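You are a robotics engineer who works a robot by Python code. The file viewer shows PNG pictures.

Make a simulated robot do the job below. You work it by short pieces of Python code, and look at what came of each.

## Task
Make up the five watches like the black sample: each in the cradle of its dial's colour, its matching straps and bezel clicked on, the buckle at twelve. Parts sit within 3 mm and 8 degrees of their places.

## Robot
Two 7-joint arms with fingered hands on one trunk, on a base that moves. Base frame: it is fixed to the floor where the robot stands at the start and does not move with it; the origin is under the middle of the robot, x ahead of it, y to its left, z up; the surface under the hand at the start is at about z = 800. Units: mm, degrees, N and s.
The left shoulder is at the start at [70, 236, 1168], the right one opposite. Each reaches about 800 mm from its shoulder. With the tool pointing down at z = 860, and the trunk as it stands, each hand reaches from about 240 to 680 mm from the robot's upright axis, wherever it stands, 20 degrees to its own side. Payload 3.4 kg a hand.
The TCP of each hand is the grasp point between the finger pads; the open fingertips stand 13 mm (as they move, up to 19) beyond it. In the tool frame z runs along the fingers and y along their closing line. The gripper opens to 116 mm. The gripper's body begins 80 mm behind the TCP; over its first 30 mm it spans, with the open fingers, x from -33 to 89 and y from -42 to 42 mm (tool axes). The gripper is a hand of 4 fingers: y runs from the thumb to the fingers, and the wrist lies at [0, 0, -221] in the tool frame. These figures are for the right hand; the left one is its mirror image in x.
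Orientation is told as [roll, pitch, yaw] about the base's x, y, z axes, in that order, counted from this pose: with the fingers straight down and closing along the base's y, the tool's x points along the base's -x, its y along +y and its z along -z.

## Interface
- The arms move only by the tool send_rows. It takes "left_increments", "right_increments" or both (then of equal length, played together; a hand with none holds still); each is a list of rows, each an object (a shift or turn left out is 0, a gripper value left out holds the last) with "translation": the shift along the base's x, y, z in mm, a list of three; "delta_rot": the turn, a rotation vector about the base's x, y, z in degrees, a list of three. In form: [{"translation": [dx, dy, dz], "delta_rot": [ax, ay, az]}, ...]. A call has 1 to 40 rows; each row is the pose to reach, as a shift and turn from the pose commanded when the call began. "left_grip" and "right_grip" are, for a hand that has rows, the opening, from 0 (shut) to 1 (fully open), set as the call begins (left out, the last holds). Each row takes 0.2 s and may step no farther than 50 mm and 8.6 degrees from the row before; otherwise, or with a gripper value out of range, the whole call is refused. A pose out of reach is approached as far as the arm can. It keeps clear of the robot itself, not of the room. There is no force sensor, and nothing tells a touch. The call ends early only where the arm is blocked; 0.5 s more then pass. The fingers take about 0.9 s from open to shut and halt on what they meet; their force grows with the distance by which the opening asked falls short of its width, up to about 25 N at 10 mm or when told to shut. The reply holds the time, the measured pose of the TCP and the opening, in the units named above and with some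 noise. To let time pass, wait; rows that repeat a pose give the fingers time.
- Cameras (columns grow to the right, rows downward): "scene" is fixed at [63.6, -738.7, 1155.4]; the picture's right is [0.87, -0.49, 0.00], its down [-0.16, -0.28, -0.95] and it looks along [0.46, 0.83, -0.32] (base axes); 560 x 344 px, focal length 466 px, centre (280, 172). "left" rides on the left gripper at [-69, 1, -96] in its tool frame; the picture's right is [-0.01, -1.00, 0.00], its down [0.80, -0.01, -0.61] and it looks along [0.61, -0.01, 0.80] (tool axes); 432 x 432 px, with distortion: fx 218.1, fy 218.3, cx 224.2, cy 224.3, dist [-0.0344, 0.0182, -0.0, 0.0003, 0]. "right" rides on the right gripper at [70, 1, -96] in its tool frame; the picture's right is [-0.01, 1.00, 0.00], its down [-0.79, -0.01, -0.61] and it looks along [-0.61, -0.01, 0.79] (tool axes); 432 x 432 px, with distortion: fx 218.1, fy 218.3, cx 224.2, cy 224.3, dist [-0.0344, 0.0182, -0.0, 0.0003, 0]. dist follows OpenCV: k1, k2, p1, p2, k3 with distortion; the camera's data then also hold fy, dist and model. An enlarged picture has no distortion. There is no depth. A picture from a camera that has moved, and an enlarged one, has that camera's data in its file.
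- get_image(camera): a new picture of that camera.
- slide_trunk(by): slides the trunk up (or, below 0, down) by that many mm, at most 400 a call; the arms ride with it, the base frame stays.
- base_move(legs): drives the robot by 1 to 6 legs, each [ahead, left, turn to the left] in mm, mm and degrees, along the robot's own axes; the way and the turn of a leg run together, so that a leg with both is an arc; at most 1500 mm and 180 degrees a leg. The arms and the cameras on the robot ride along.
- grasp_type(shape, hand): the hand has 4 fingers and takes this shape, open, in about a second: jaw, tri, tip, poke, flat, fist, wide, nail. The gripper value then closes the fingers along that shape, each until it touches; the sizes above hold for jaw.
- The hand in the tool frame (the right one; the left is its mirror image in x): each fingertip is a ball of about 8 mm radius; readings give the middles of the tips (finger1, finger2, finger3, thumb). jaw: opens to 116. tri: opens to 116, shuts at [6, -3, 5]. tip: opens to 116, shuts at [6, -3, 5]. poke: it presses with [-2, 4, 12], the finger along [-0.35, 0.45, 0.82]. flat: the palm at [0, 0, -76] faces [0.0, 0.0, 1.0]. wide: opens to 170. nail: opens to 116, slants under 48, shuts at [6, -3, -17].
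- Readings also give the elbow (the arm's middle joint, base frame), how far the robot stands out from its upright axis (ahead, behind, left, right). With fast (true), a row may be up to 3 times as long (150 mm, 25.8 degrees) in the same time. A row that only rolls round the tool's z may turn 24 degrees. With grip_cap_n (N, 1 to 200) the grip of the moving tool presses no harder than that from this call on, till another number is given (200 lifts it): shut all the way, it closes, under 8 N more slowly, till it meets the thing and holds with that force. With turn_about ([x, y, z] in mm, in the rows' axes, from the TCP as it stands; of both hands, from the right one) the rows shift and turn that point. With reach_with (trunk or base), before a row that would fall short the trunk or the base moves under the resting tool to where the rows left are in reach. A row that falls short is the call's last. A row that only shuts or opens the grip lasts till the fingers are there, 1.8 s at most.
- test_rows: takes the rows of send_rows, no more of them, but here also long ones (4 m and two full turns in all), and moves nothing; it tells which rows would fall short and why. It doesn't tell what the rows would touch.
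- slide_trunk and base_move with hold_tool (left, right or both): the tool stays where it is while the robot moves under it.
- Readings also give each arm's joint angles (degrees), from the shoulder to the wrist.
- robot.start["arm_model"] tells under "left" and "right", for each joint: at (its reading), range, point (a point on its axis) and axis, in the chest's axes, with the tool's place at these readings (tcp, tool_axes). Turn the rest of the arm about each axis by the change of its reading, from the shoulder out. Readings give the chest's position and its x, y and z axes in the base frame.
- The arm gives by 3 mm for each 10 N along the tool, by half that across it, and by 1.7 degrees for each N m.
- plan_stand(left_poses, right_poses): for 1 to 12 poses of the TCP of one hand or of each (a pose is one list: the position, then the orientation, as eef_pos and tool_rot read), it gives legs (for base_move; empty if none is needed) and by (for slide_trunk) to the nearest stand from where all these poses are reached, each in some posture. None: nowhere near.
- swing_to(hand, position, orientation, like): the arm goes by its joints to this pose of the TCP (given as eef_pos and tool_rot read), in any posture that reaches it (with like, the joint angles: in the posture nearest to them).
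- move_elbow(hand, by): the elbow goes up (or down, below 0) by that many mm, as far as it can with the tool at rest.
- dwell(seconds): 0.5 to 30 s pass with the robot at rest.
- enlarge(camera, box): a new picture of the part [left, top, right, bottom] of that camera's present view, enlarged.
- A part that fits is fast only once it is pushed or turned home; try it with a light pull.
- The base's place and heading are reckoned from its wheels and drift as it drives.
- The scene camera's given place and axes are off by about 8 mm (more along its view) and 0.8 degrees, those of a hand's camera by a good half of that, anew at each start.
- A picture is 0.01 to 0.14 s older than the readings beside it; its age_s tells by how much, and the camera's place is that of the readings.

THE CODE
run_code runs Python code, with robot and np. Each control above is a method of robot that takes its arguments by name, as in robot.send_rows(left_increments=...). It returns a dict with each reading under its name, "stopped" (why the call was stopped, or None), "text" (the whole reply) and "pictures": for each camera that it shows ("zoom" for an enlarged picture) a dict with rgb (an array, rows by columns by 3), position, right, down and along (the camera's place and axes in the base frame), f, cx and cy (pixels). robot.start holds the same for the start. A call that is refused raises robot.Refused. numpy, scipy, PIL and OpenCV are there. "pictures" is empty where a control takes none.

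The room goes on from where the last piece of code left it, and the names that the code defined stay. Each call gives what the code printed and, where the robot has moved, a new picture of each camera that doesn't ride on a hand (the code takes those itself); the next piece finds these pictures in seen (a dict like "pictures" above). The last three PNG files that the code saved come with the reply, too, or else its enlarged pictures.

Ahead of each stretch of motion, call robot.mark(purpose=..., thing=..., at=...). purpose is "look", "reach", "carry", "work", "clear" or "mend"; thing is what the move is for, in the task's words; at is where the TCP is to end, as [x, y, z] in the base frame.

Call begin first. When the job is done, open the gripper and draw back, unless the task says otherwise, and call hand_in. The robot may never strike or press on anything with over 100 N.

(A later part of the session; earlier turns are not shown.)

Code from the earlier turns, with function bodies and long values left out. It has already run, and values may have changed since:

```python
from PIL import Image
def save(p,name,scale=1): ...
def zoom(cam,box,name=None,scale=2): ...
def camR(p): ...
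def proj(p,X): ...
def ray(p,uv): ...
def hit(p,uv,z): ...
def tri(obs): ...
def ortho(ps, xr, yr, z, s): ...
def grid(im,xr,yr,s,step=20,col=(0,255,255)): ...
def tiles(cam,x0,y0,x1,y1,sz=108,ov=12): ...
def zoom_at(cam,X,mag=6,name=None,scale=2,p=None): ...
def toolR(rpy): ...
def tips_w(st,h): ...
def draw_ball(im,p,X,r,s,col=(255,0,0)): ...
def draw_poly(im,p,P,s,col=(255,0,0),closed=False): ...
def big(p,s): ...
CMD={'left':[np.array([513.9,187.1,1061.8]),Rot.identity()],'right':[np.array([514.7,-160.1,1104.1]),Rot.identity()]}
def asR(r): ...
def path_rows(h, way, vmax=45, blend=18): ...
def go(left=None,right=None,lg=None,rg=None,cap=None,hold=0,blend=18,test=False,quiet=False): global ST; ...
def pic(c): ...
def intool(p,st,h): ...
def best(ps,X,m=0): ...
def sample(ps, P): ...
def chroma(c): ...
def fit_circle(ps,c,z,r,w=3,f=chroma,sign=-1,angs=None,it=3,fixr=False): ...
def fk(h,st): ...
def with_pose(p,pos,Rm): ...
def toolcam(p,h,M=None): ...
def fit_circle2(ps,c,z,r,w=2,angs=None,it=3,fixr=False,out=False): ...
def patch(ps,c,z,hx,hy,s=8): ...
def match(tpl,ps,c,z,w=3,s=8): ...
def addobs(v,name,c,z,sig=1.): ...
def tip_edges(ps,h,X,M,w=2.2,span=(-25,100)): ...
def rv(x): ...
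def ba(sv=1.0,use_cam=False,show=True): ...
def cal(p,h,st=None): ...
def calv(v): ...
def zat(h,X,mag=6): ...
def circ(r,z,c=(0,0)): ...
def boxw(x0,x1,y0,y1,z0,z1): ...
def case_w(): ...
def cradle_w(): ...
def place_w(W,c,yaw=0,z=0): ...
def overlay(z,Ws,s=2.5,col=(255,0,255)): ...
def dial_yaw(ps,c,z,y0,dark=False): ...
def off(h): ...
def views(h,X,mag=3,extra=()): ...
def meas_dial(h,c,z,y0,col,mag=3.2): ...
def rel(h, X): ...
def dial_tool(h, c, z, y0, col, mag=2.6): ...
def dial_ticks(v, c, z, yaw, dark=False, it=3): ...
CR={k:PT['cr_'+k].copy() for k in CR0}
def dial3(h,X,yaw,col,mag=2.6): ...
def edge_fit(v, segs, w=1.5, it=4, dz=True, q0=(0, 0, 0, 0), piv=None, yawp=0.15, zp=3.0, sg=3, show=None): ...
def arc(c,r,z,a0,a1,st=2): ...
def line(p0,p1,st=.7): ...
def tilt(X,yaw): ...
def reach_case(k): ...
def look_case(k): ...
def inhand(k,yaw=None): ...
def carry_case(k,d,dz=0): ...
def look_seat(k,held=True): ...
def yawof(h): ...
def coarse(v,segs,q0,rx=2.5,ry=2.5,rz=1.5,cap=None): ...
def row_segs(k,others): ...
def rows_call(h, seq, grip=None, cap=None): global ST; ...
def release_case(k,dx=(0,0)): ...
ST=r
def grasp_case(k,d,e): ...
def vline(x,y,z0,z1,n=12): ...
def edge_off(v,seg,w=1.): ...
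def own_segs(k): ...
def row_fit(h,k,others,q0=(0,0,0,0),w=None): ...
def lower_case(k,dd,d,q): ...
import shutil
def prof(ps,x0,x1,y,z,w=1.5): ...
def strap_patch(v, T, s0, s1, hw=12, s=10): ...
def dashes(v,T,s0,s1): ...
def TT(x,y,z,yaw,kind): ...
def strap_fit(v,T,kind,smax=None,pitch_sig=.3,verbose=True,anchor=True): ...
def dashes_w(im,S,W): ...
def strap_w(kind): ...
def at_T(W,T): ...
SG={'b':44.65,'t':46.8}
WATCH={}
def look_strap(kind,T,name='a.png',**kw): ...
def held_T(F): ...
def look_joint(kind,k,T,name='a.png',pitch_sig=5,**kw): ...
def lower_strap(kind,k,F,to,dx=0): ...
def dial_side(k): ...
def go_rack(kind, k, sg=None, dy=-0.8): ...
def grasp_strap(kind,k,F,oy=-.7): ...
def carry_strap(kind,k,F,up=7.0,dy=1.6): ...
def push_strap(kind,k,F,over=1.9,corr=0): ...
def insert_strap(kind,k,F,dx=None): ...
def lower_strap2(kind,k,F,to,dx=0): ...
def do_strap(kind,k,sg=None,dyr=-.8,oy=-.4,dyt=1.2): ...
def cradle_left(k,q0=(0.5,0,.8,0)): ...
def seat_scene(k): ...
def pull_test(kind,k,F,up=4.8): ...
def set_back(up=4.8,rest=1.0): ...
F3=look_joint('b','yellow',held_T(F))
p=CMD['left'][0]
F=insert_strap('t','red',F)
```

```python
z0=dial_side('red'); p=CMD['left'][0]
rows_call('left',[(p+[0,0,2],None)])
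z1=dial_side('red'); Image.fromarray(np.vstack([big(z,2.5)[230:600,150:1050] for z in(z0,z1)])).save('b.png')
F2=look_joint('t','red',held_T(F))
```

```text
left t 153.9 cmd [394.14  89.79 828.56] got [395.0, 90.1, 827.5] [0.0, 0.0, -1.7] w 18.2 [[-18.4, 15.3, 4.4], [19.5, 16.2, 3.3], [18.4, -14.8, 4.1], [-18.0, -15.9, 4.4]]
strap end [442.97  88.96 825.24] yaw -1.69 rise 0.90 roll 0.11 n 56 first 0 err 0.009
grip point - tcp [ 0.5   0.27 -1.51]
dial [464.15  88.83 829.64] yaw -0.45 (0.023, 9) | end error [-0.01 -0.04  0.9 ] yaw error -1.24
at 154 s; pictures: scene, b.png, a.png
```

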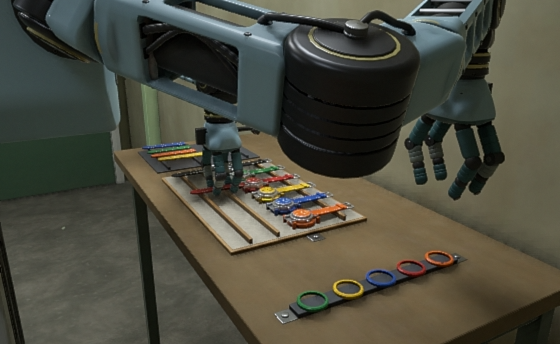

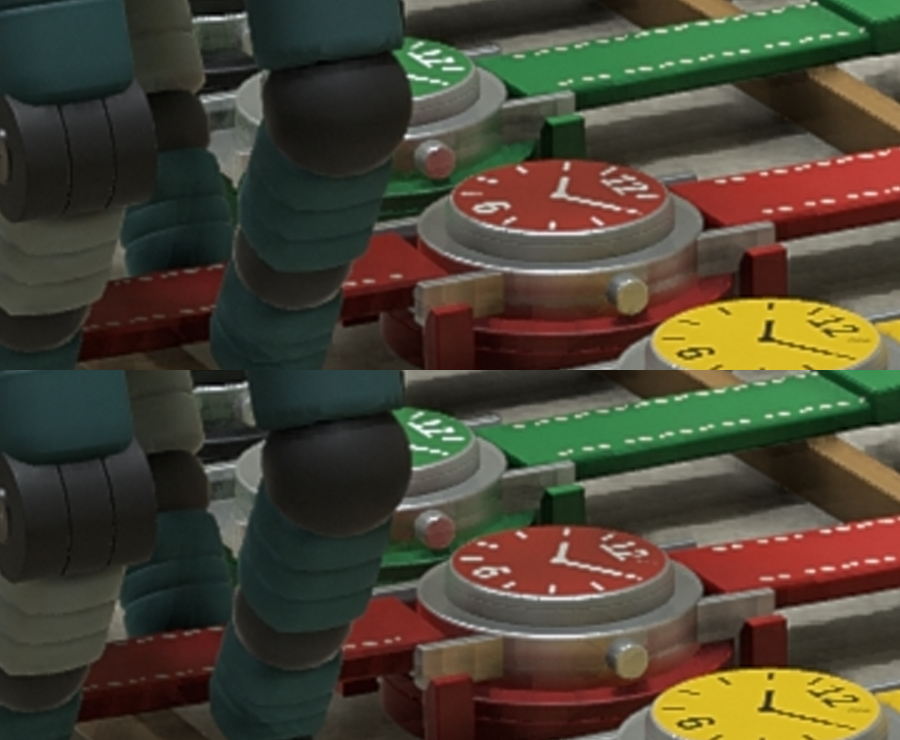

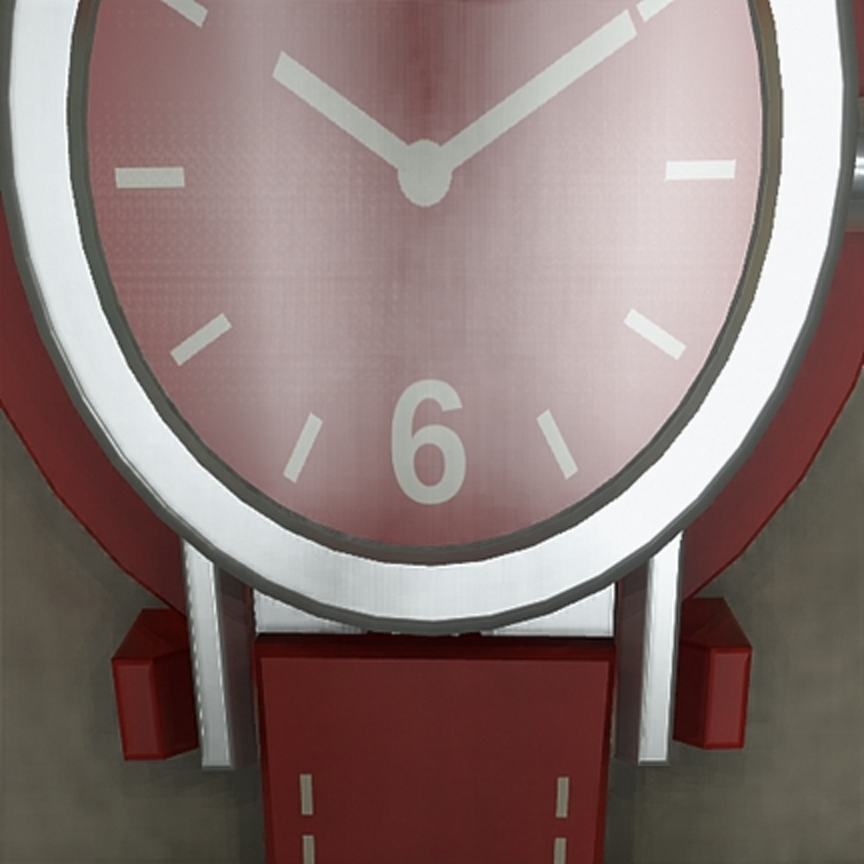

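```python
def set_back_to(zc,y,dyaw=0):
    p=CMD['left'][0]; yw=yawof('left')+dyaw; t=np.array([p[0],y,zc]); rows_call('left',[(p+(t-p)*[1,.8,.5],yw),(t,yw)])
set_back_to(822.8,89.3,.8); F3=look_joint('t','red',held_T(F))
F=go_rack('t','yellow',33.3,dy=-1.0); shutil.copy('a.png','c.png')
WATCH['red']=seat_scene('red'); save(zat('scene',CR['red']+[-35,0,8],5),'b.png',2.5)
# rail edge relative to the strap, from this view
v=F['v']; print([(float(a),float(b)) for a,b in prof(v,420,437,F['end'][1]-22,F['end'][2]-4,2)],F['end'],ST['left_eef_pos'])
```

```text
left t 154.5 cmd [394.14  89.3  822.8 ] got [394.2, 89.5, 824.5] [0.1, 0.0, -0.8] w 18.2 [[-18.4, 15.3, 4.4], [19.5, 16.2, 3.3], [18.4, -14.8, 4.1], [-18.0, -15.9, 4.4]]
strap end [442.18  88.9  823.27] yaw -1.04 rise -0.12 roll 0.01 n 56 first 0 err 0.008
grip point - tcp [ 0.49  0.26 -1.32]
dial [463.31  88.98 827.86] yaw 0.11 (0.025, 9) | end error [ 0.04 -0.04  0.71] yaw error -1.15
left t 156.1 cmd [394.14  89.3  836.8 ] got [394.5, 88.6, 835.4] [0.0, 0.2, -0.7] w 24.3 [[-19.5, 19.7, 3.9], [18.8, 20.0, 5.2], [18.5, -19.6, 4.0], [-17.3, -19.3, 3.2]]
left t 159.0 cmd [418.73 366.01 833.5 ] got [418.3, 367.4, 832.3] [0.0, 0.1, -2.7] w 24.4 [[-19.5, 19.7, 3.9], [18.8, 20.0, 5.2], [19.0, -19.4, 5.0], [-17.3, -19.3, 3.2]]
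strap end [453.12 366.42 816.06] yaw -1.94 rise 0.06 roll -0.11 n 56 first 0 err 0.008
grip point - tcp [  1.54   0.15 -16.2 ]
red scene offset [0.54 0.42] r 12.356 yaw 0.11
[(434.6, 0.7), (436.5, 2.0)] [453.12 366.42 816.06] [418.3, 367.4, 832.3]
at 159 s; pictures: scene, a.png, c.png, b.png
```

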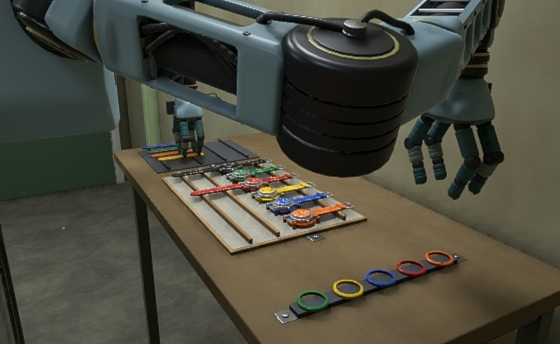

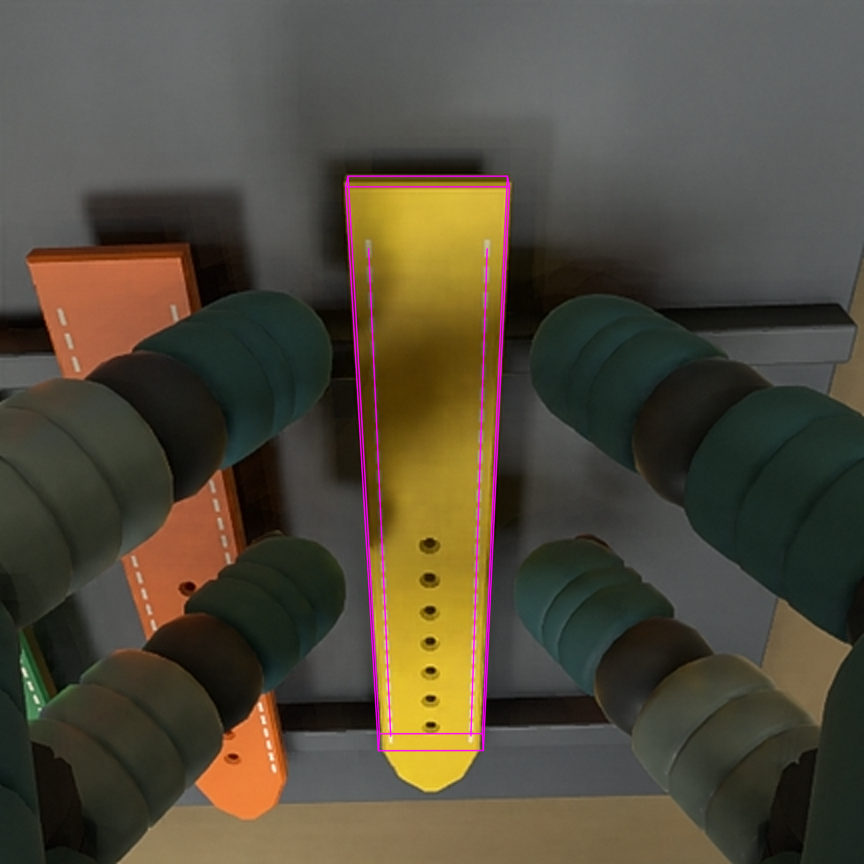

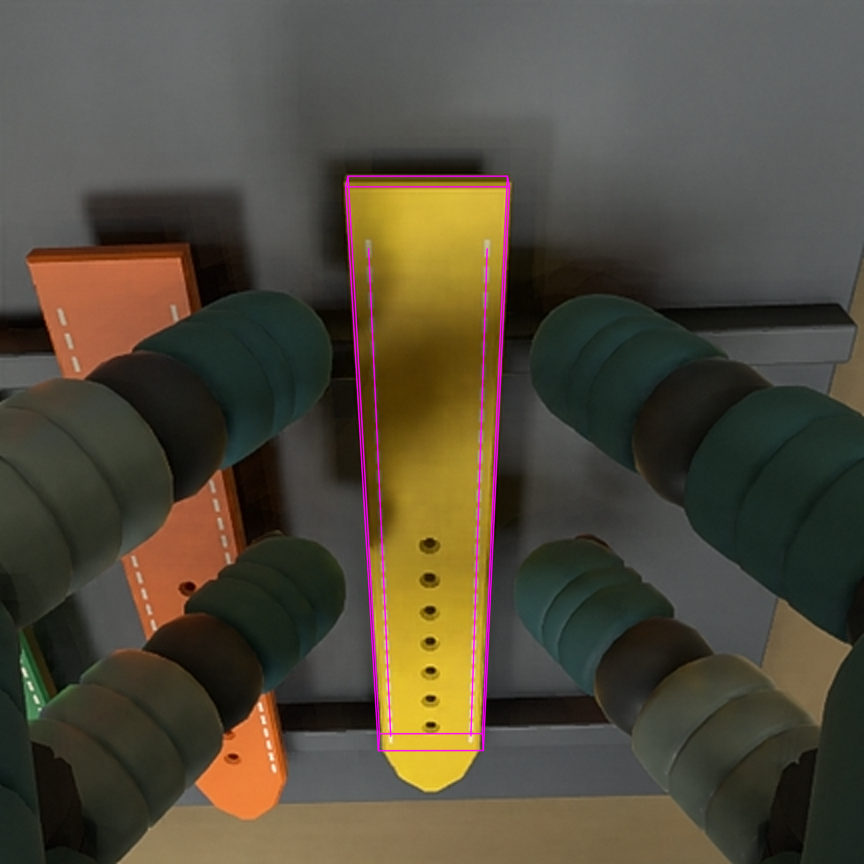

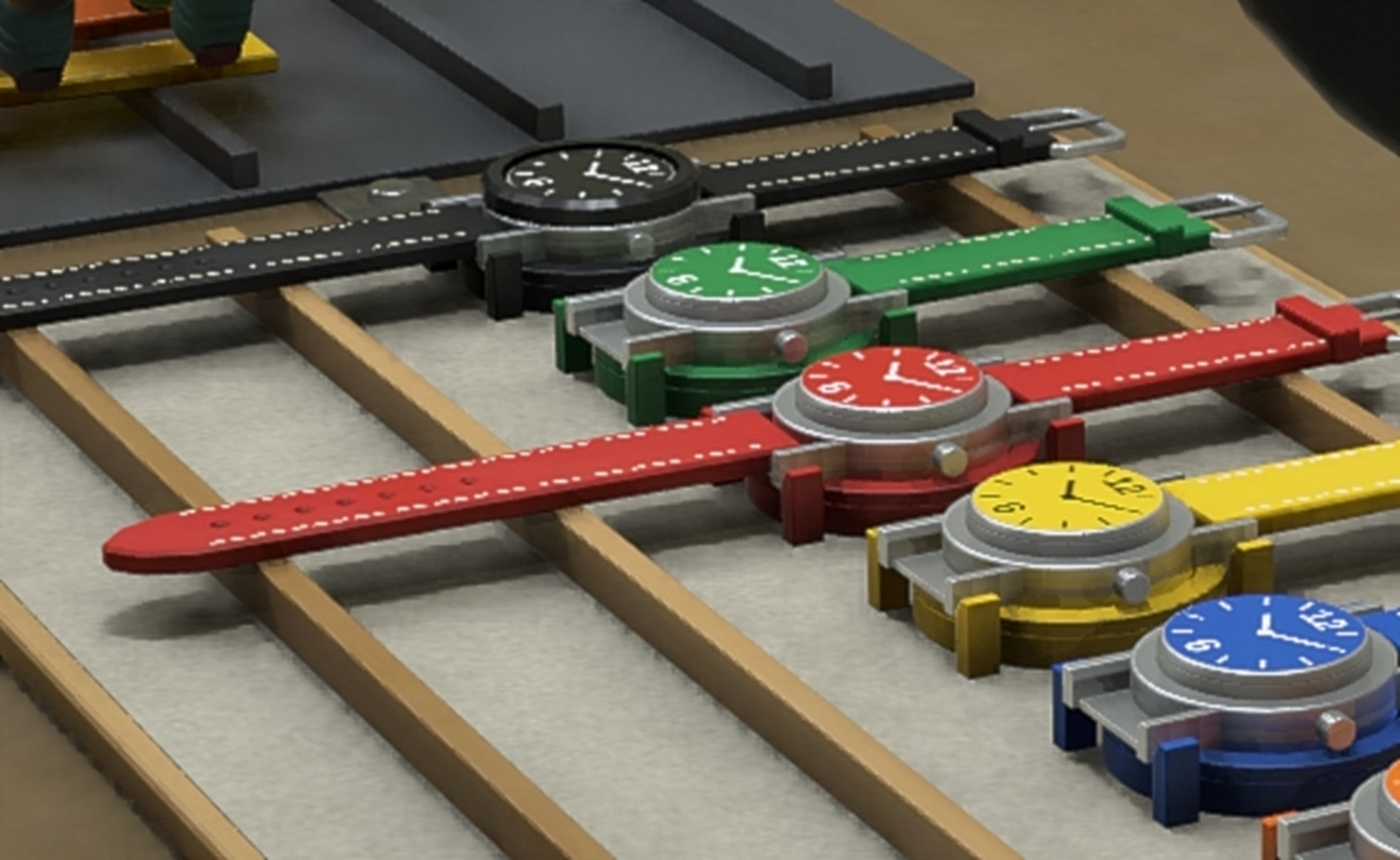

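```python
SG['t']=32.9; F=look_strap('t',F['T'])
def lower_strap(kind,k,F,to,dx=0):
    p=CMD['left'][0]; e=F['e']; c=-(rv([0,0,F['dial'][1]])@np.array([e[0]-dx,e[1],0])); dz=to-e[2]
    dyw=-np.sign(F['dyaw'])*max(abs(F['dyaw'])-.45,0); yw=yawof('left')+dyw
    arm=F['end']-ST['left_eef_pos']; c-=rv([0,0,dyw])@arm-arm; c[2]=0
    rows_call('left',[(p+c,yw),(p+c+[0,0,dz*.35],yw),(p+c+[0,0,dz*.75],yw),(p+c+[0,0,dz],yw)])
    return look_joint(kind,k,held_T(F))
def insert_strap(kind,k,F,dx=0):
    zb=.65 if kind=='t' else 0   # the dial reads this much low from straight above
    if np.hypot(F['e'][0]-dx,F['e'][1])>1.9: F=lower_strap2(kind,k,F,min(F['e'][2],6.6),dx)
    F=lower_strap(kind,k,F,2.0+zb,dx=dx)
    assert F['e'][2]<3.6+zb and abs(F['e'][1])<.9 and abs(F['e'][0])<1.5 and F['dial'][0][2]<830.5,'not in the slot'
    F=push_strap(kind,k,F,over=1.9-zb,corr=.6)
    assert abs(F['e'][2]-zb)<.6,'not down'
    return F
F=grasp_strap('t','yellow',F,oy=-.9); shutil.copy('a.png','c.png')
F=carry_strap('t','yellow',F,up=8.2,dy=.6); save(zat('scene',CR['yellow']+[-35,0,8]),'b.png',2.5)
```

```text
strap end [453.15 366.4  816.08] yaw -1.93 rise 0.02 roll -0.05 n 56 first 0 err 0.010
grip point - tcp [  1.97   0.11 -16.21]
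left t 160.3 cmd [420.7  365.22 819.59] got [420.1, 365.0, 819.7] [0.0, 0.2, -1.9] w 24.4 [[-19.5, 19.7, 3.9], [18.8, 20.0, 5.2], [19.0, -19.4, 5.0], [-17.3, -19.3, 3.2]]
strap end [451.9  364.97 816.38] yaw -2.82 rise -0.01 roll -0.09 n 56 first 0 err 0.010
grip point - tcp [-1.06  1.59 -3.33]
Traceback (most recent call last):
  File "code73", line 17, in <module>
    F=grasp_strap('t','yellow',F,oy=-.9); shutil.copy('a.png','c.png')
  File "code58", line 6, in grasp_strap
    assert -3.3<F['rel'][2]<-.9 and abs(F['rel'][1])<3.2,'tips not at the strap height'
           ^^^^^^^^^^^^^^^^^^^^^^^^^^^^^^^^^^^^^^^^^^^^^
AssertionError: tips not at the strap height
at 160 s; pictures: scene, a.png
```

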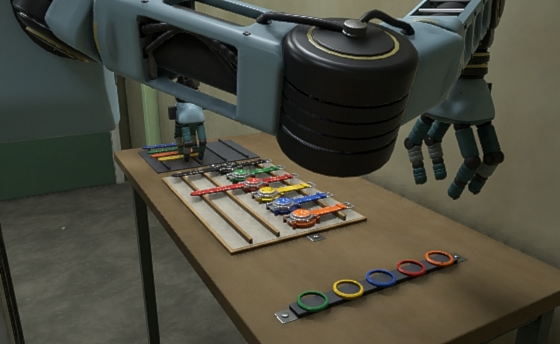

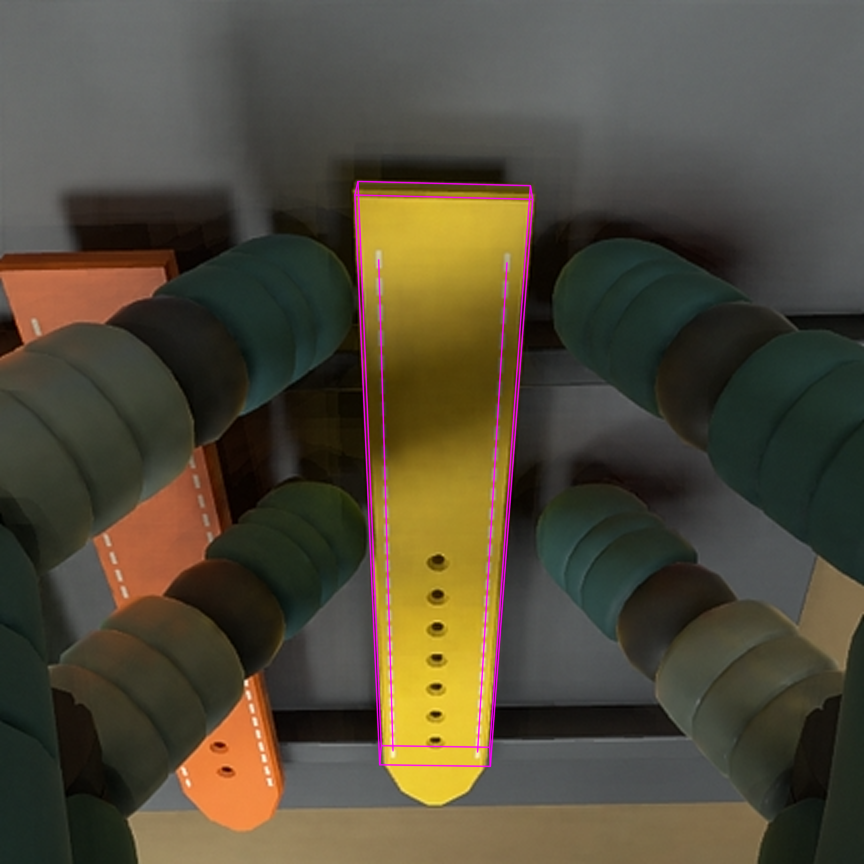

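```python
p=CMD['left'][0]
rows_call('left',[(p+[-1.0,.6,-.9],None)])
F=look_strap('t',F['T'])
assert -3.2<F['rel'][2]<-.9
p=CMD['left'][0]
rows_call('left',[(p,None)]*2,grip=15.5/116,cap=5)
F=look_strap('t',F['T'],pitch_sig=5); shutil.copy('a.png','c.png')
assert ST['left_width']>17 and abs(F['rise'])<2.5
robot.mark(purpose='carry',thing='yellow pointed strap',at=[408,25,824])
F=carry_strap('t','yellow',F,up=8.2,dy=.6); save(zat('scene',CR['yellow']+[-35,0,8]),'b.png',2.5)
```

```text
left t 160.8 cmd [419.7  365.82 818.69] got [418.6, 364.5, 819.1] [0.0, 0.1, -1.9] w 24.3 [[-19.5, 19.7, 3.9], [18.8, 20.0, 5.2], [19.0, -19.4, 5.0], [-17.3, -19.3, 3.2]]
strap end [451.21 364.8  816.62] yaw -2.83 rise -0.08 roll -0.06 n 56 first 0 err 0.008
grip point - tcp [-0.25  1.93 -2.52]
left t 161.8 cmd [419.7  365.82 818.69] got [418.6, 364.9, 818.8] [0.0, 0.1, -1.9] w 20.3 [[-19.0, 16.8, 4.1], [19.0, 15.3, 4.2], [18.9, -15.6, 4.2], [-18.9, -16.9, 4.4]]
strap end [451.7  362.82 817.26] yaw -2.92 rise -0.06 roll -0.61 n 56 first 0 err 0.011
grip point - tcp [ 0.24 -0.4  -1.57]
13 every row is in reach
left fingertips at the last pose, as now bent (base frame): [[427.0, 41.0, 827.0], [389.0, 41.0, 827.0], [390.0, 9.0, 827.0], [428.0, 8.0, 827.0]]
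left t 165.8 cmd [408.52  25.94 832.23] got [408.8, 25.6, 831.3] [-0.1, 0.2, 0.6] w 20.5 [[-19.0, 16.8, 4.1], [19.0, 15.3, 4.2], [18.9, -15.6, 4.2], [-18.9, -16.9, 4.4]]
strap end [442.15  25.41 829.8 ] yaw 0.16 rise -0.59 roll -0.15 n 56 first 0 err 0.010
grip point - tcp [ 0.45 -0.28 -1.84]
dial [462.57  25.05 826.92] yaw -0.09 (0.019, 9) | end error [0.74 0.33 8.18] yaw error 0.25
at 166 s; pictures: scene, c.png, a.png, b.png
```

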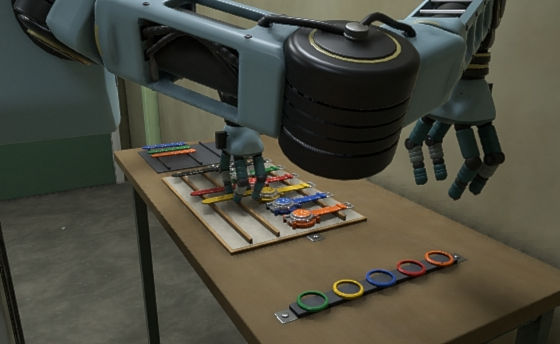

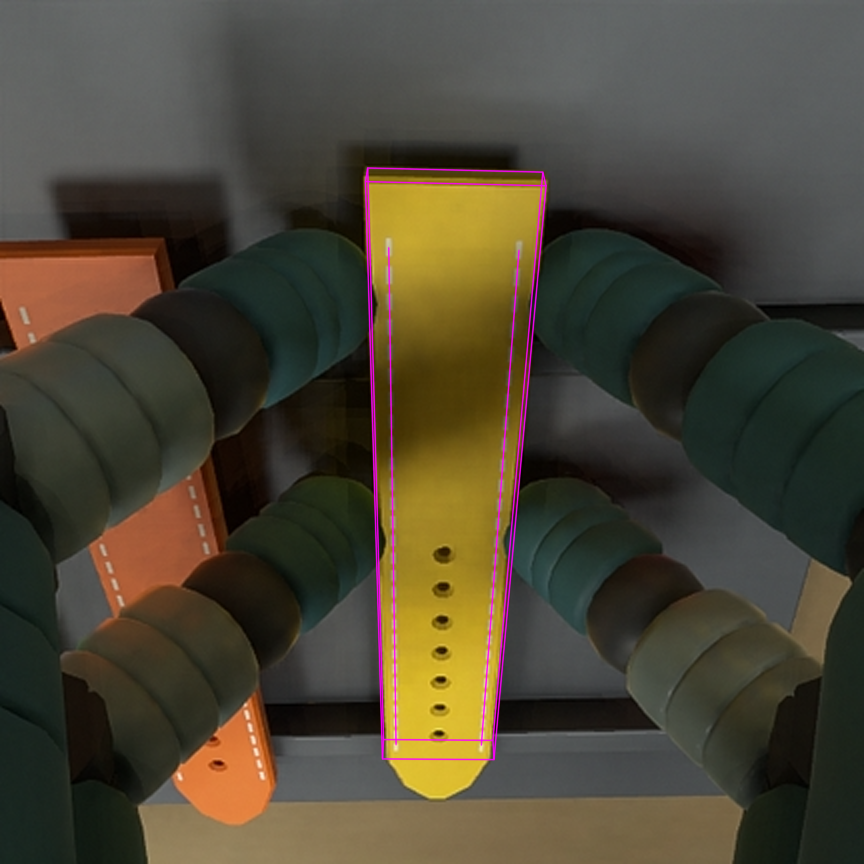

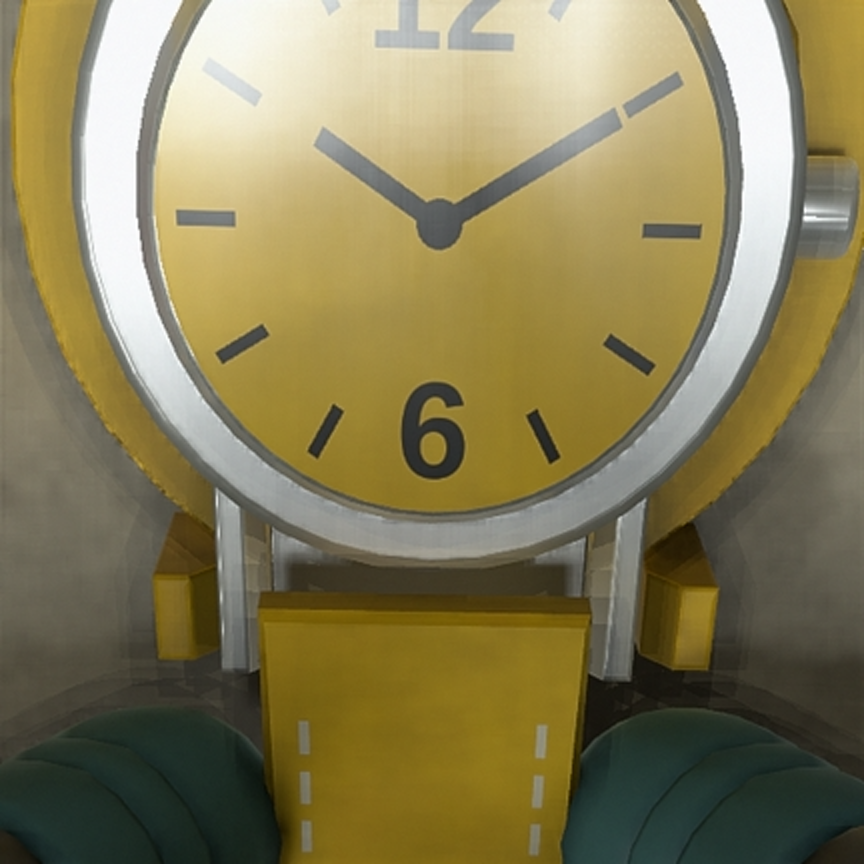

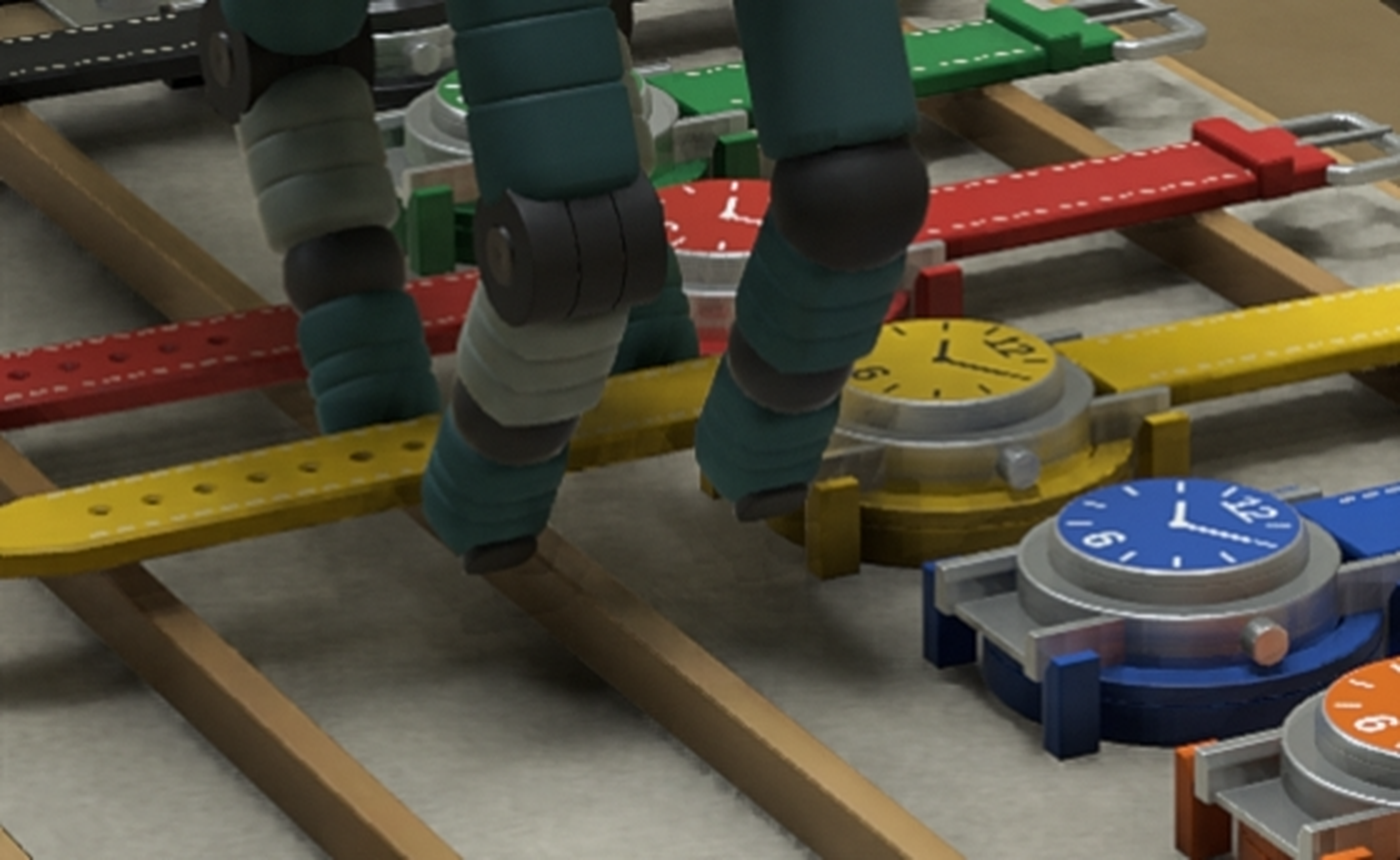

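```python
def insert_strap(kind,k,F,dx=0):
    zb=.55 if kind=='t' else 0   # the dial reads this much low from straight above
    if np.hypot(F['e'][0]-dx,F['e'][1])>1.9: F=lower_strap2(kind,k,F,min(F['e'][2],6.6),dx)
    F=lower_strap(kind,k,F,2.0+zb,dx=dx)
    assert F['e'][2]<3.6+zb and abs(F['e'][1])<.9 and abs(F['e'][0])<1.5 and F['dial'][0][2]<830.5,'not in the slot'
    F=push_strap(kind,k,F,over=2.3-zb,corr=.6)
    assert abs(F['e'][2]-zb)<.7,'not down'
    return F
F=insert_strap('t','yellow',F); PUSH=CMD['left'][0].copy()
F2=pull_test('t','yellow',F,up=6)
```

```text
left t 167.0 cmd [407.78  25.61 826.6 ] got [407.7, 24.8, 826.9] [0.0, 0.2, 0.6] w 20.5 [[-19.0, 16.8, 4.1], [19.0, 15.3, 4.2], [18.9, -15.6, 4.2], [-18.9, -16.9, 4.4]]
strap end [441.07  24.6  825.53] yaw 0.16 rise -0.72 roll -0.06 n 56 first 0 err 0.010
grip point - tcp [ 0.47 -0.29 -1.78]
dial [462.89  24.66 828.11] yaw -0.11 (0.017, 9) | end error [-0.65 -0.1   2.72] yaw error 0.27
left t 167.9 cmd [408.17  25.67 822.13] got [407.9, 25.3, 822.8] [-0.1, 0.2, 0.6] w 21.4 [[-19.0, 16.8, 4.1], [19.3, 14.9, 4.1], [18.9, -15.6, 4.2], [-18.9, -16.9, 4.4]]
strap end [441.31  25.12 822.57] yaw -0.00 rise -0.06 roll -0.06 n 56 first 0 err 0.007
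grip point - tcp [ 0.51 -0.18 -0.26]
dial [462.32  24.94 827.3 ] yaw -0.3 (0.041, 9) | end error [0.16 0.07 0.58] yaw error 0.30
left t 168.7 cmd [408.17  25.07 828.13] got [406.5, 24.7, 826.7] [0.0, 0.3, 0.6] w 20.6 [[-19.0, 16.8, 4.1], [18.7, 15.8, 4.3], [18.9, -15.6, 4.2], [-18.9, -16.9, 4.4]]
strap end [439.9   24.75 824.94] yaw 0.41 rise 1.03 roll -0.25 n 56 first 0 err 0.010
grip point - tcp [ 0.51 -0.18 -1.17]
dial [461.07  24.74 829.5 ] yaw 0.14 (0.022, 9) | end error [0.01 0.07 0.74] yaw error 0.27
at 169 s; pictures: scene, b.png, a.png
```

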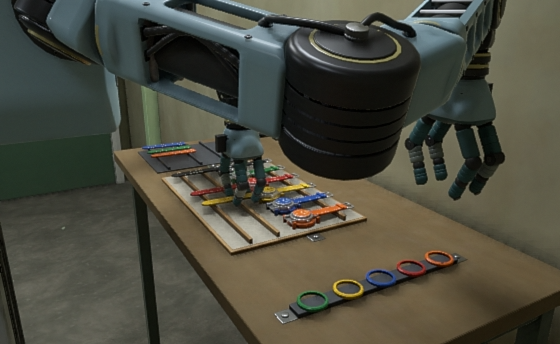

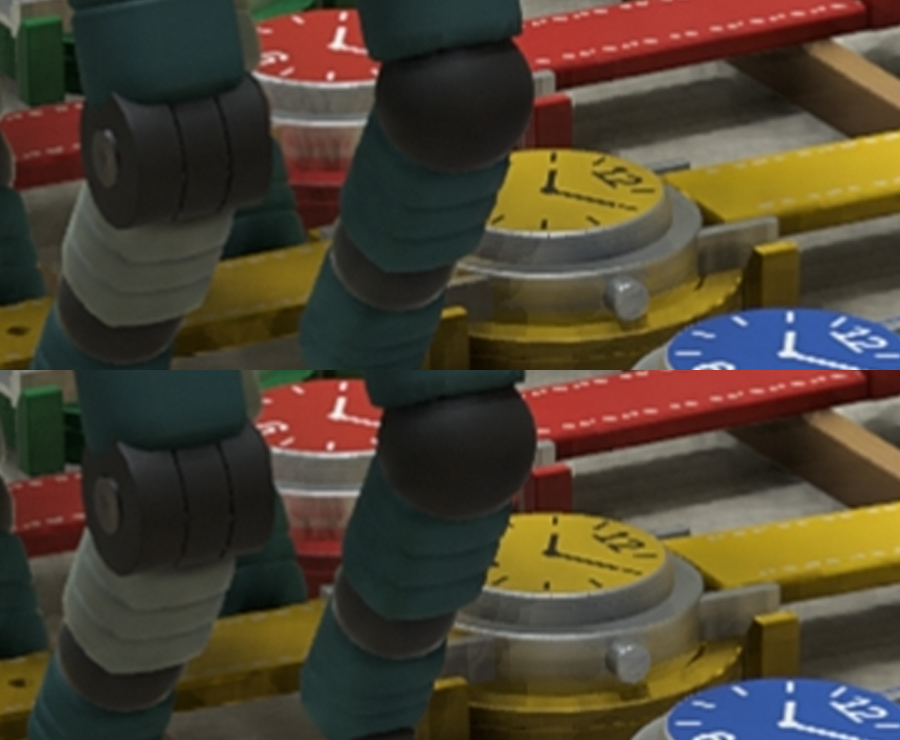

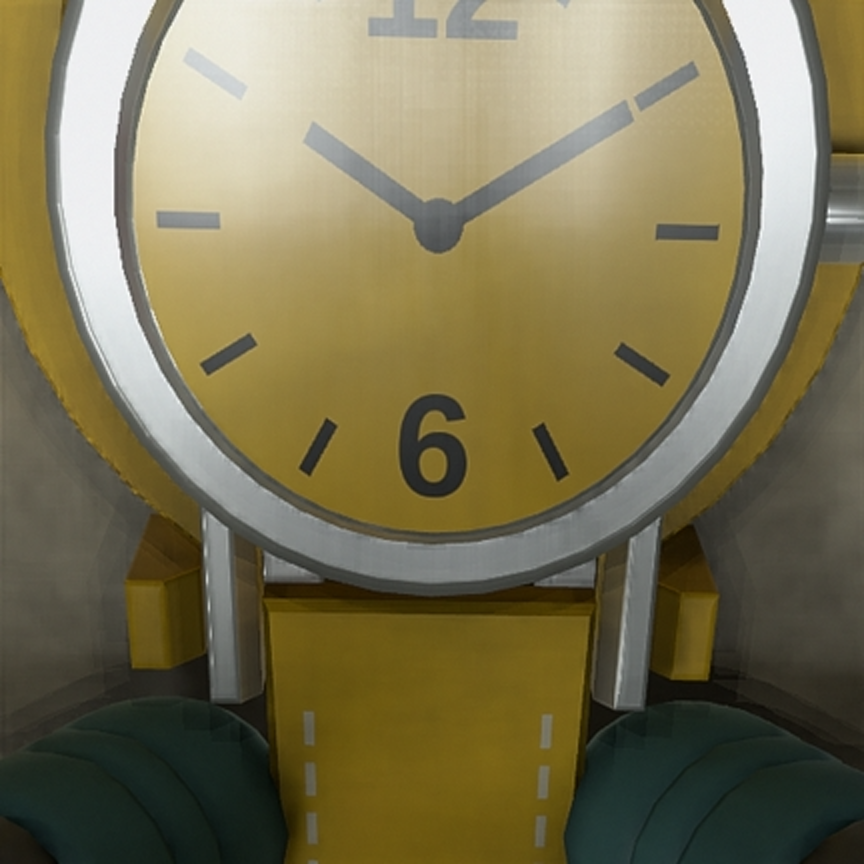

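```python
set_back_to(PUSH[2]+1.2,PUSH[1]); F3=look_joint('t','yellow',held_T(F))
assert abs(F3['rise'])<.4
F=do_strap('t','orange',47.5,dyr=-1.0,oy=-.8,dyt=.6)
F=insert_strap('t','orange',F); PUSH=CMD['left'][0].copy()
F2=pull_test('t','orange',F,up=6)
```

```text
left t 169.5 cmd [408.17  25.67 823.33] got [408.3, 24.4, 823.7] [-0.1, 0.2, 0.6] w 20.6 [[-19.0, 16.8, 4.1], [18.7, 15.8, 4.3], [18.9, -15.6, 4.2], [-18.9, -16.9, 4.4]]
strap end [441.47  24.3  822.84] yaw 0.16 rise -0.04 roll -0.03 n 56 first 0 err 0.008
grip point - tcp [ 0.27 -0.2  -0.88]
dial [462.52  24.16 827.57] yaw -0.18 (0.033, 9) | end error [0.12 0.07 0.57] yaw error 0.34
left t 170.7 cmd [408.17  25.67 837.33] got [407.7, 25.7, 835.6] [-0.1, 0.2, 0.6] w 25.6 [[-19.8, 19.6, 4.0], [19.9, 18.4, 4.7], [19.4, -19.4, 4.5], [-18.7, -19.6, 4.6]]
left t 174.3 cmd [397.3  406.36 833.5 ] got [395.6, 404.5, 832.4] [-0.2, 0.0, 0.1] w 25.7 [[-19.8, 19.6, 4.0], [18.9, 20.4, 3.7], [19.4, -19.4, 4.5], [-18.4, -19.8, 5.2]]
strap end [445.16 405.45 816.66] yaw -0.17 rise -0.01 roll -0.13 n 56 first 0 err 0.008
grip point - tcp [  2.06   1.09 -15.75]
left t 175.4 cmd [399.36 406.65 820.05] got [399.2, 406.8, 818.4] [-0.1, 0.2, -0.3] w 25.7 [[-19.8, 19.6, 4.0], [18.9, 20.4, 3.7], [19.4, -19.4, 4.5], [-18.4, -19.8, 5.2]]
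strap end [445.57 407.14 815.62] yaw -0.02 rise -0.02 roll -0.16 n 56 first 0 err 0.008
grip point - tcp [-1.13  0.35 -2.79]
left t 176.4 cmd [399.36 406.82 820.05] got [399.2, 406.7, 818.3] [-0.1, 0.1, -0.3] w 18.8 [[-19.0, 16.3, 4.0], [17.9, 16.4, 4.2], [19.1, -16.9, 4.5], [-19.4, -15.7, 4.3]]
strap end [445.31 406.93 816.03] yaw -0.46 rise 0.25 roll 0.33 n 56 first 0 err 0.009
grip point - tcp [-1.39  0.62 -2.06]
16 every row is in reach
left fingertips at the last pose, as now bent (base frame): [[414.0, -88.0, 828.0], [376.0, -87.0, 828.0], [377.0, -120.0, 828.0], [415.0, -120.0, 828.0]]
left t 181.0 cmd [ 395.69 -103.45  832.53] got [394.9, -105.1, 831.1] [0.2, 0.1, 0.1] w 18.8 [[-19.0, 16.3, 4.0], [19.4, 15.9, 4.2], [19.1, -16.9, 4.5], [-19.4, -15.7, 4.3]]
strap end [ 441.32 -104.43  829.52] yaw 0.36 rise -0.67 roll -0.61 n 56 first 0 err 0.006
grip point - tcp [-1.07  0.37 -2.14]
dial [ 463.49 -103.13  828.16] yaw 0.54 (0.021, 9) | end error [-1.01 -1.09  6.67] yaw error -0.18
left t 182.0 cmd [ 396.69 -102.35  828.41] got [397.1, -102.8, 828.8] [0.2, 0.1, 0.1] w 18.8 [[-19.0, 16.3, 4.0], [19.4, 15.9, 4.2], [19.1, -16.9, 4.5], [-19.4, -15.7, 4.3]]
strap end [ 443.42 -102.32  828.26] yaw 0.14 rise -1.79 roll -0.62 n 56 first 0 err 0.006
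grip point - tcp [-1.15  0.36 -2.02]
dial [ 463.62 -102.58  828.28] yaw 0.39 (0.019, 9) | end error [0.98 0.4  5.28] yaw error -0.25
Traceback (most recent call last):
  File "code76", line 5, in <module>
    F=insert_strap('t','orange',F); PUSH=CMD['left'][0].copy()
  File "code75", line 6, in insert_strap
    assert F['e'][2]<3.6+zb and abs(F['e'][1])<.9 and abs(F['e'][0])<1.5 and F['dial'][0][2]<830.5,'not in the slot'
           ^^^^^^^^^^^^^^^^^^^^^^^^^^^^^^^^^^^^^^^^^^^^^^^^^^^^^^^^^^^^^^^^^^^^^^^^^^^^^^^^^^^^^^^
AssertionError: not in the slot
at 182 s; pictures: scene, c.png, a.png
```

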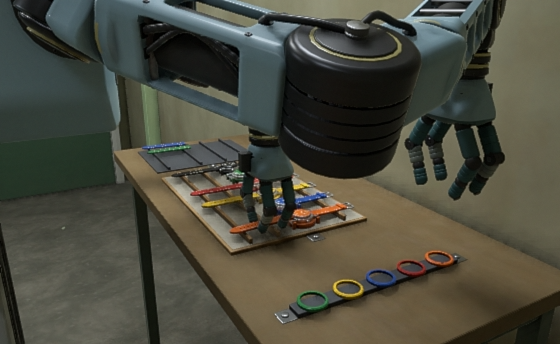

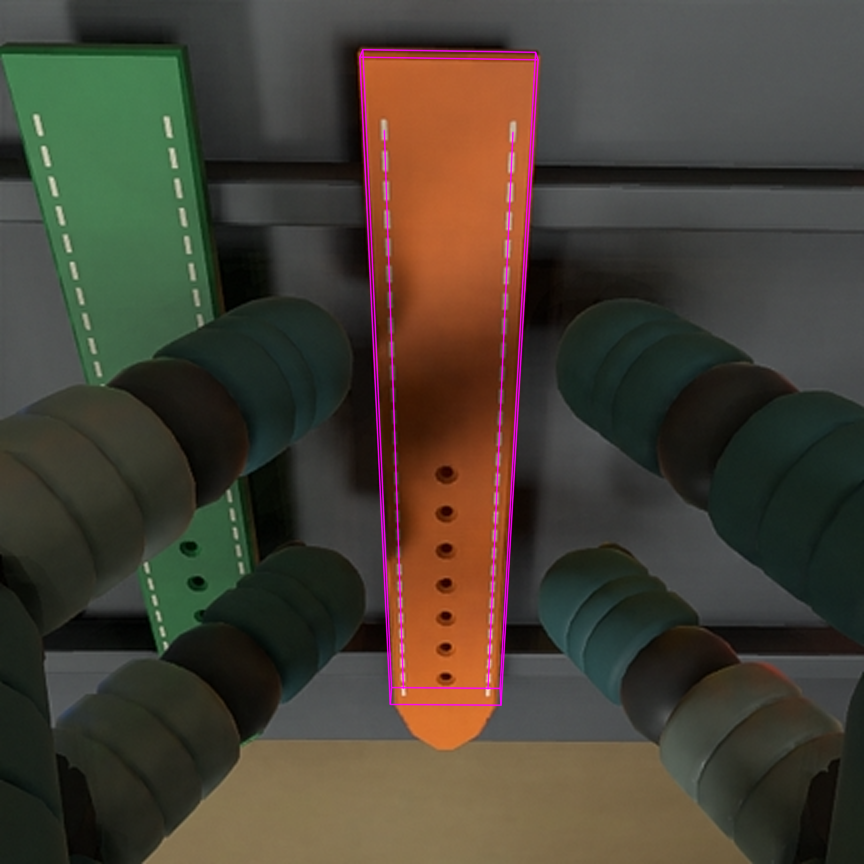

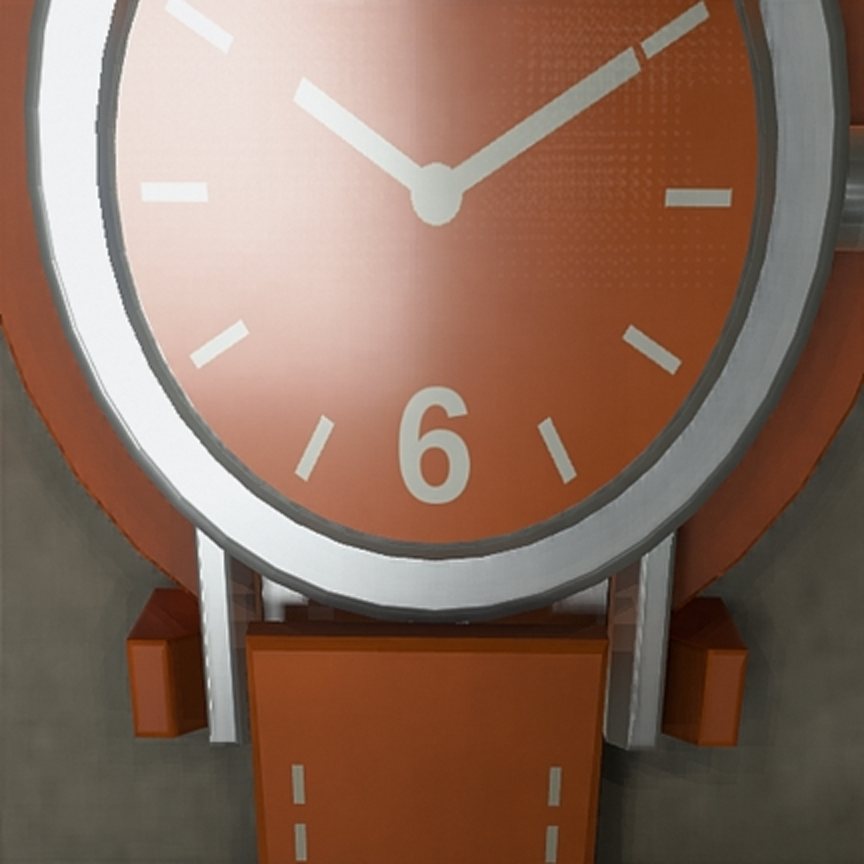

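```python
p=CMD['left'][0]
rows_call('left',[(p+[-.9,-.2,.3],None),(p+[-.9,-.2,-.3],None)])
F=look_joint('t','orange',held_T(F))
```

```text
left t 182.6 cmd [ 395.79 -102.55  828.11] got [397.0, -103.5, 827.7] [0.3, 0.1, 0.1] w 18.8 [[-19.0, 16.3, 4.0], [19.4, 15.9, 4.2], [19.1, -16.9, 4.5], [-19.4, -15.7, 4.3]]
strap end [ 443.4  -103.06  827.43] yaw 0.13 rise -2.08 roll -0.72 n 56 first 0 err 0.007
grip point - tcp [-1.06  0.33 -2.  ]
dial [ 463.87 -103.37  827.48] yaw 0.39 (0.02, 9) | end error [0.71 0.45 5.24] yaw error -0.26
at 183 s; pictures: scene, a.png
```

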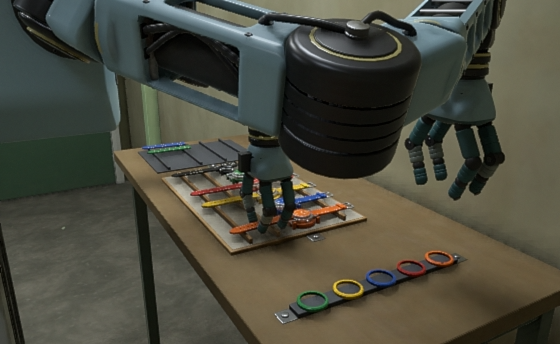

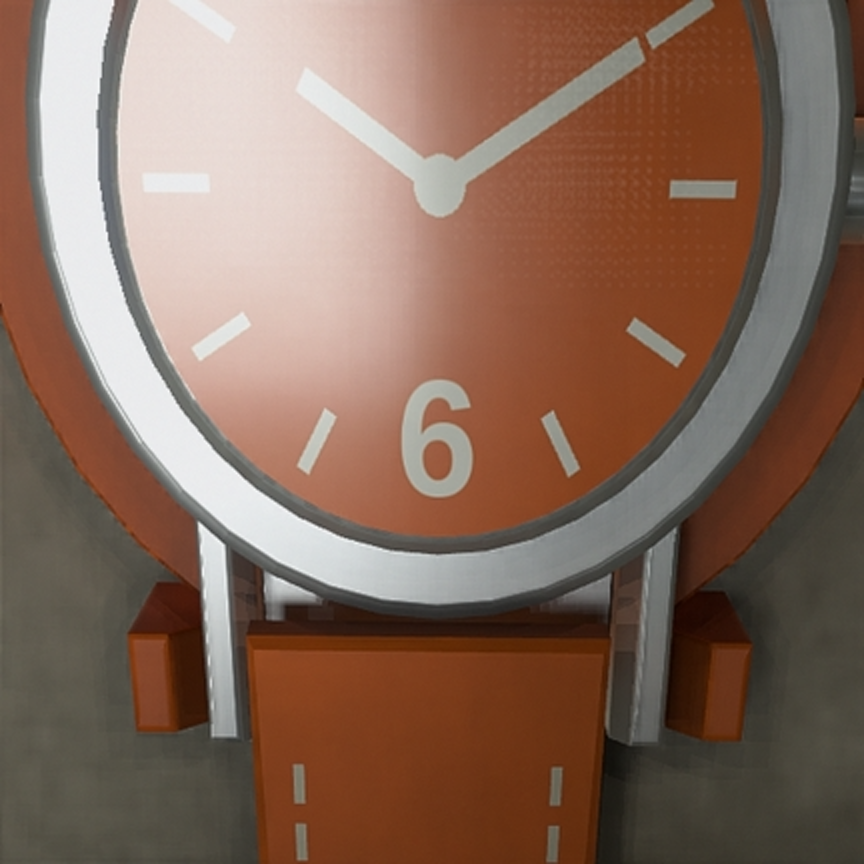

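```python
p=CMD['left'][0]
rows_call('left',[(p+[-1.0,-.4,1.0],None),(p+[-1.0,-.4,.2],None)])
F=look_joint('t','orange',held_T(F))
```

```text
left t 183.2 cmd [ 394.79 -102.95  828.31] got [395.0, -103.1, 828.1] [0.2, 0.1, 0.1] w 18.8 [[-19.0, 16.3, 4.0], [19.4, 15.9, 4.2], [19.1, -16.9, 4.5], [-19.4, -15.7, 4.3]]
strap end [ 441.38 -102.65  826.58] yaw 0.10 rise -0.80 roll -0.73 n 56 first 0 err 0.008
grip point - tcp [-1.11  0.37 -2.18]
dial [ 462.89 -103.22  828.26] yaw 0.24 (0.024, 9) | end error [-0.33  0.66  3.62] yaw error -0.14
at 183 s; pictures: scene, a.png
```

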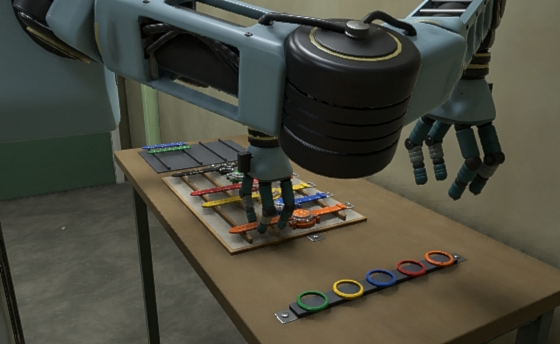

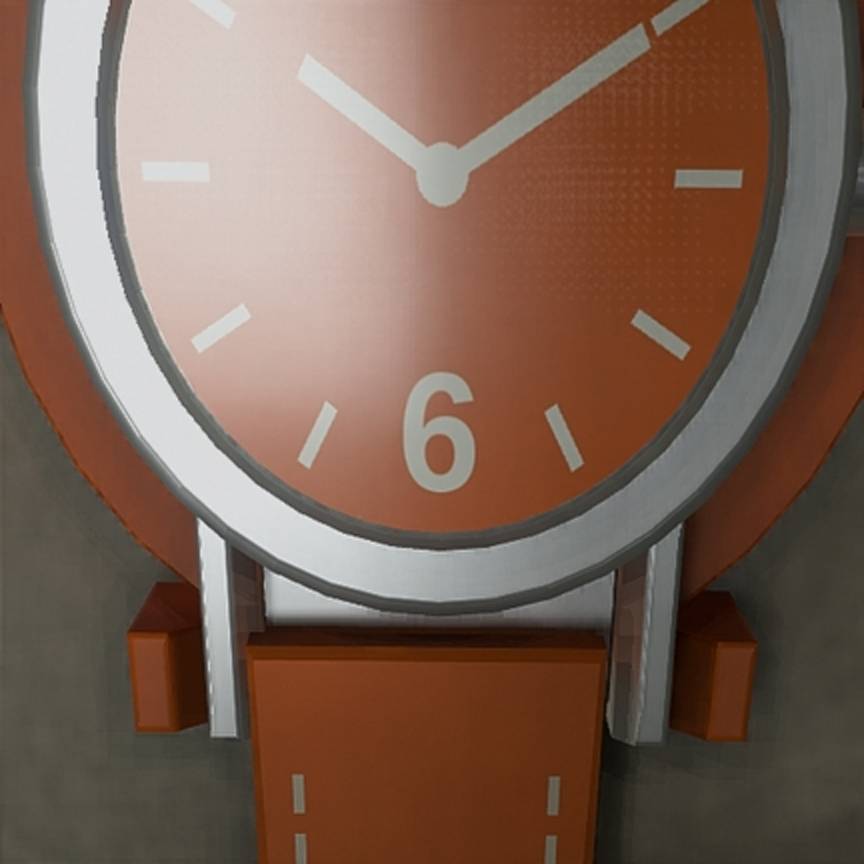

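```python
F=push_strap('t','orange',F,over=1.8,corr=.6); PUSH=CMD['left'][0].copy()
assert abs(F['e'][2]-.55)<.7
F2=pull_test('t','orange',F,up=6)
```

```text
left t 184.2 cmd [ 394.99 -103.35  822.89] got [395.3, -103.4, 824.3] [0.2, 0.1, 0.1] w 18.9 [[-19.0, 16.3, 4.0], [18.6, 15.4, 2.9], [18.1, -14.7, 3.7], [-19.4, -15.7, 4.3]]
strap end [ 441.75 -102.71  823.39] yaw 0.22 rise -0.02 roll -0.16 n 56 first 0 err 0.005
grip point - tcp [-1.05  0.51 -0.93]
dial [ 462.86 -102.59  828.31] yaw 0.39 (0.024, 9) | end error [0.07 0.02 0.39] yaw error -0.17
left t 185.2 cmd [ 394.99 -103.95  828.89] got [395.5, -105.8, 828.2] [0.2, 0.2, 0.2] w 17.2 [[-18.6, 17.1, 4.5], [19.2, 15.6, 4.0], [18.7, -16.1, 4.3], [-19.8, -16.3, 4.9]]
strap end [ 442.01 -104.79  825.21] yaw 0.59 rise 1.03 roll -0.53 n 56 first 0 err 0.009
grip point - tcp [-0.98  0.52 -2.14]
dial [ 463.21 -104.54  829.8 ] yaw 0.8 (0.017, 9) | end error [-0.03  0.05  0.7 ] yaw error -0.21
at 185 s; pictures: scene, b.png, a.png
```

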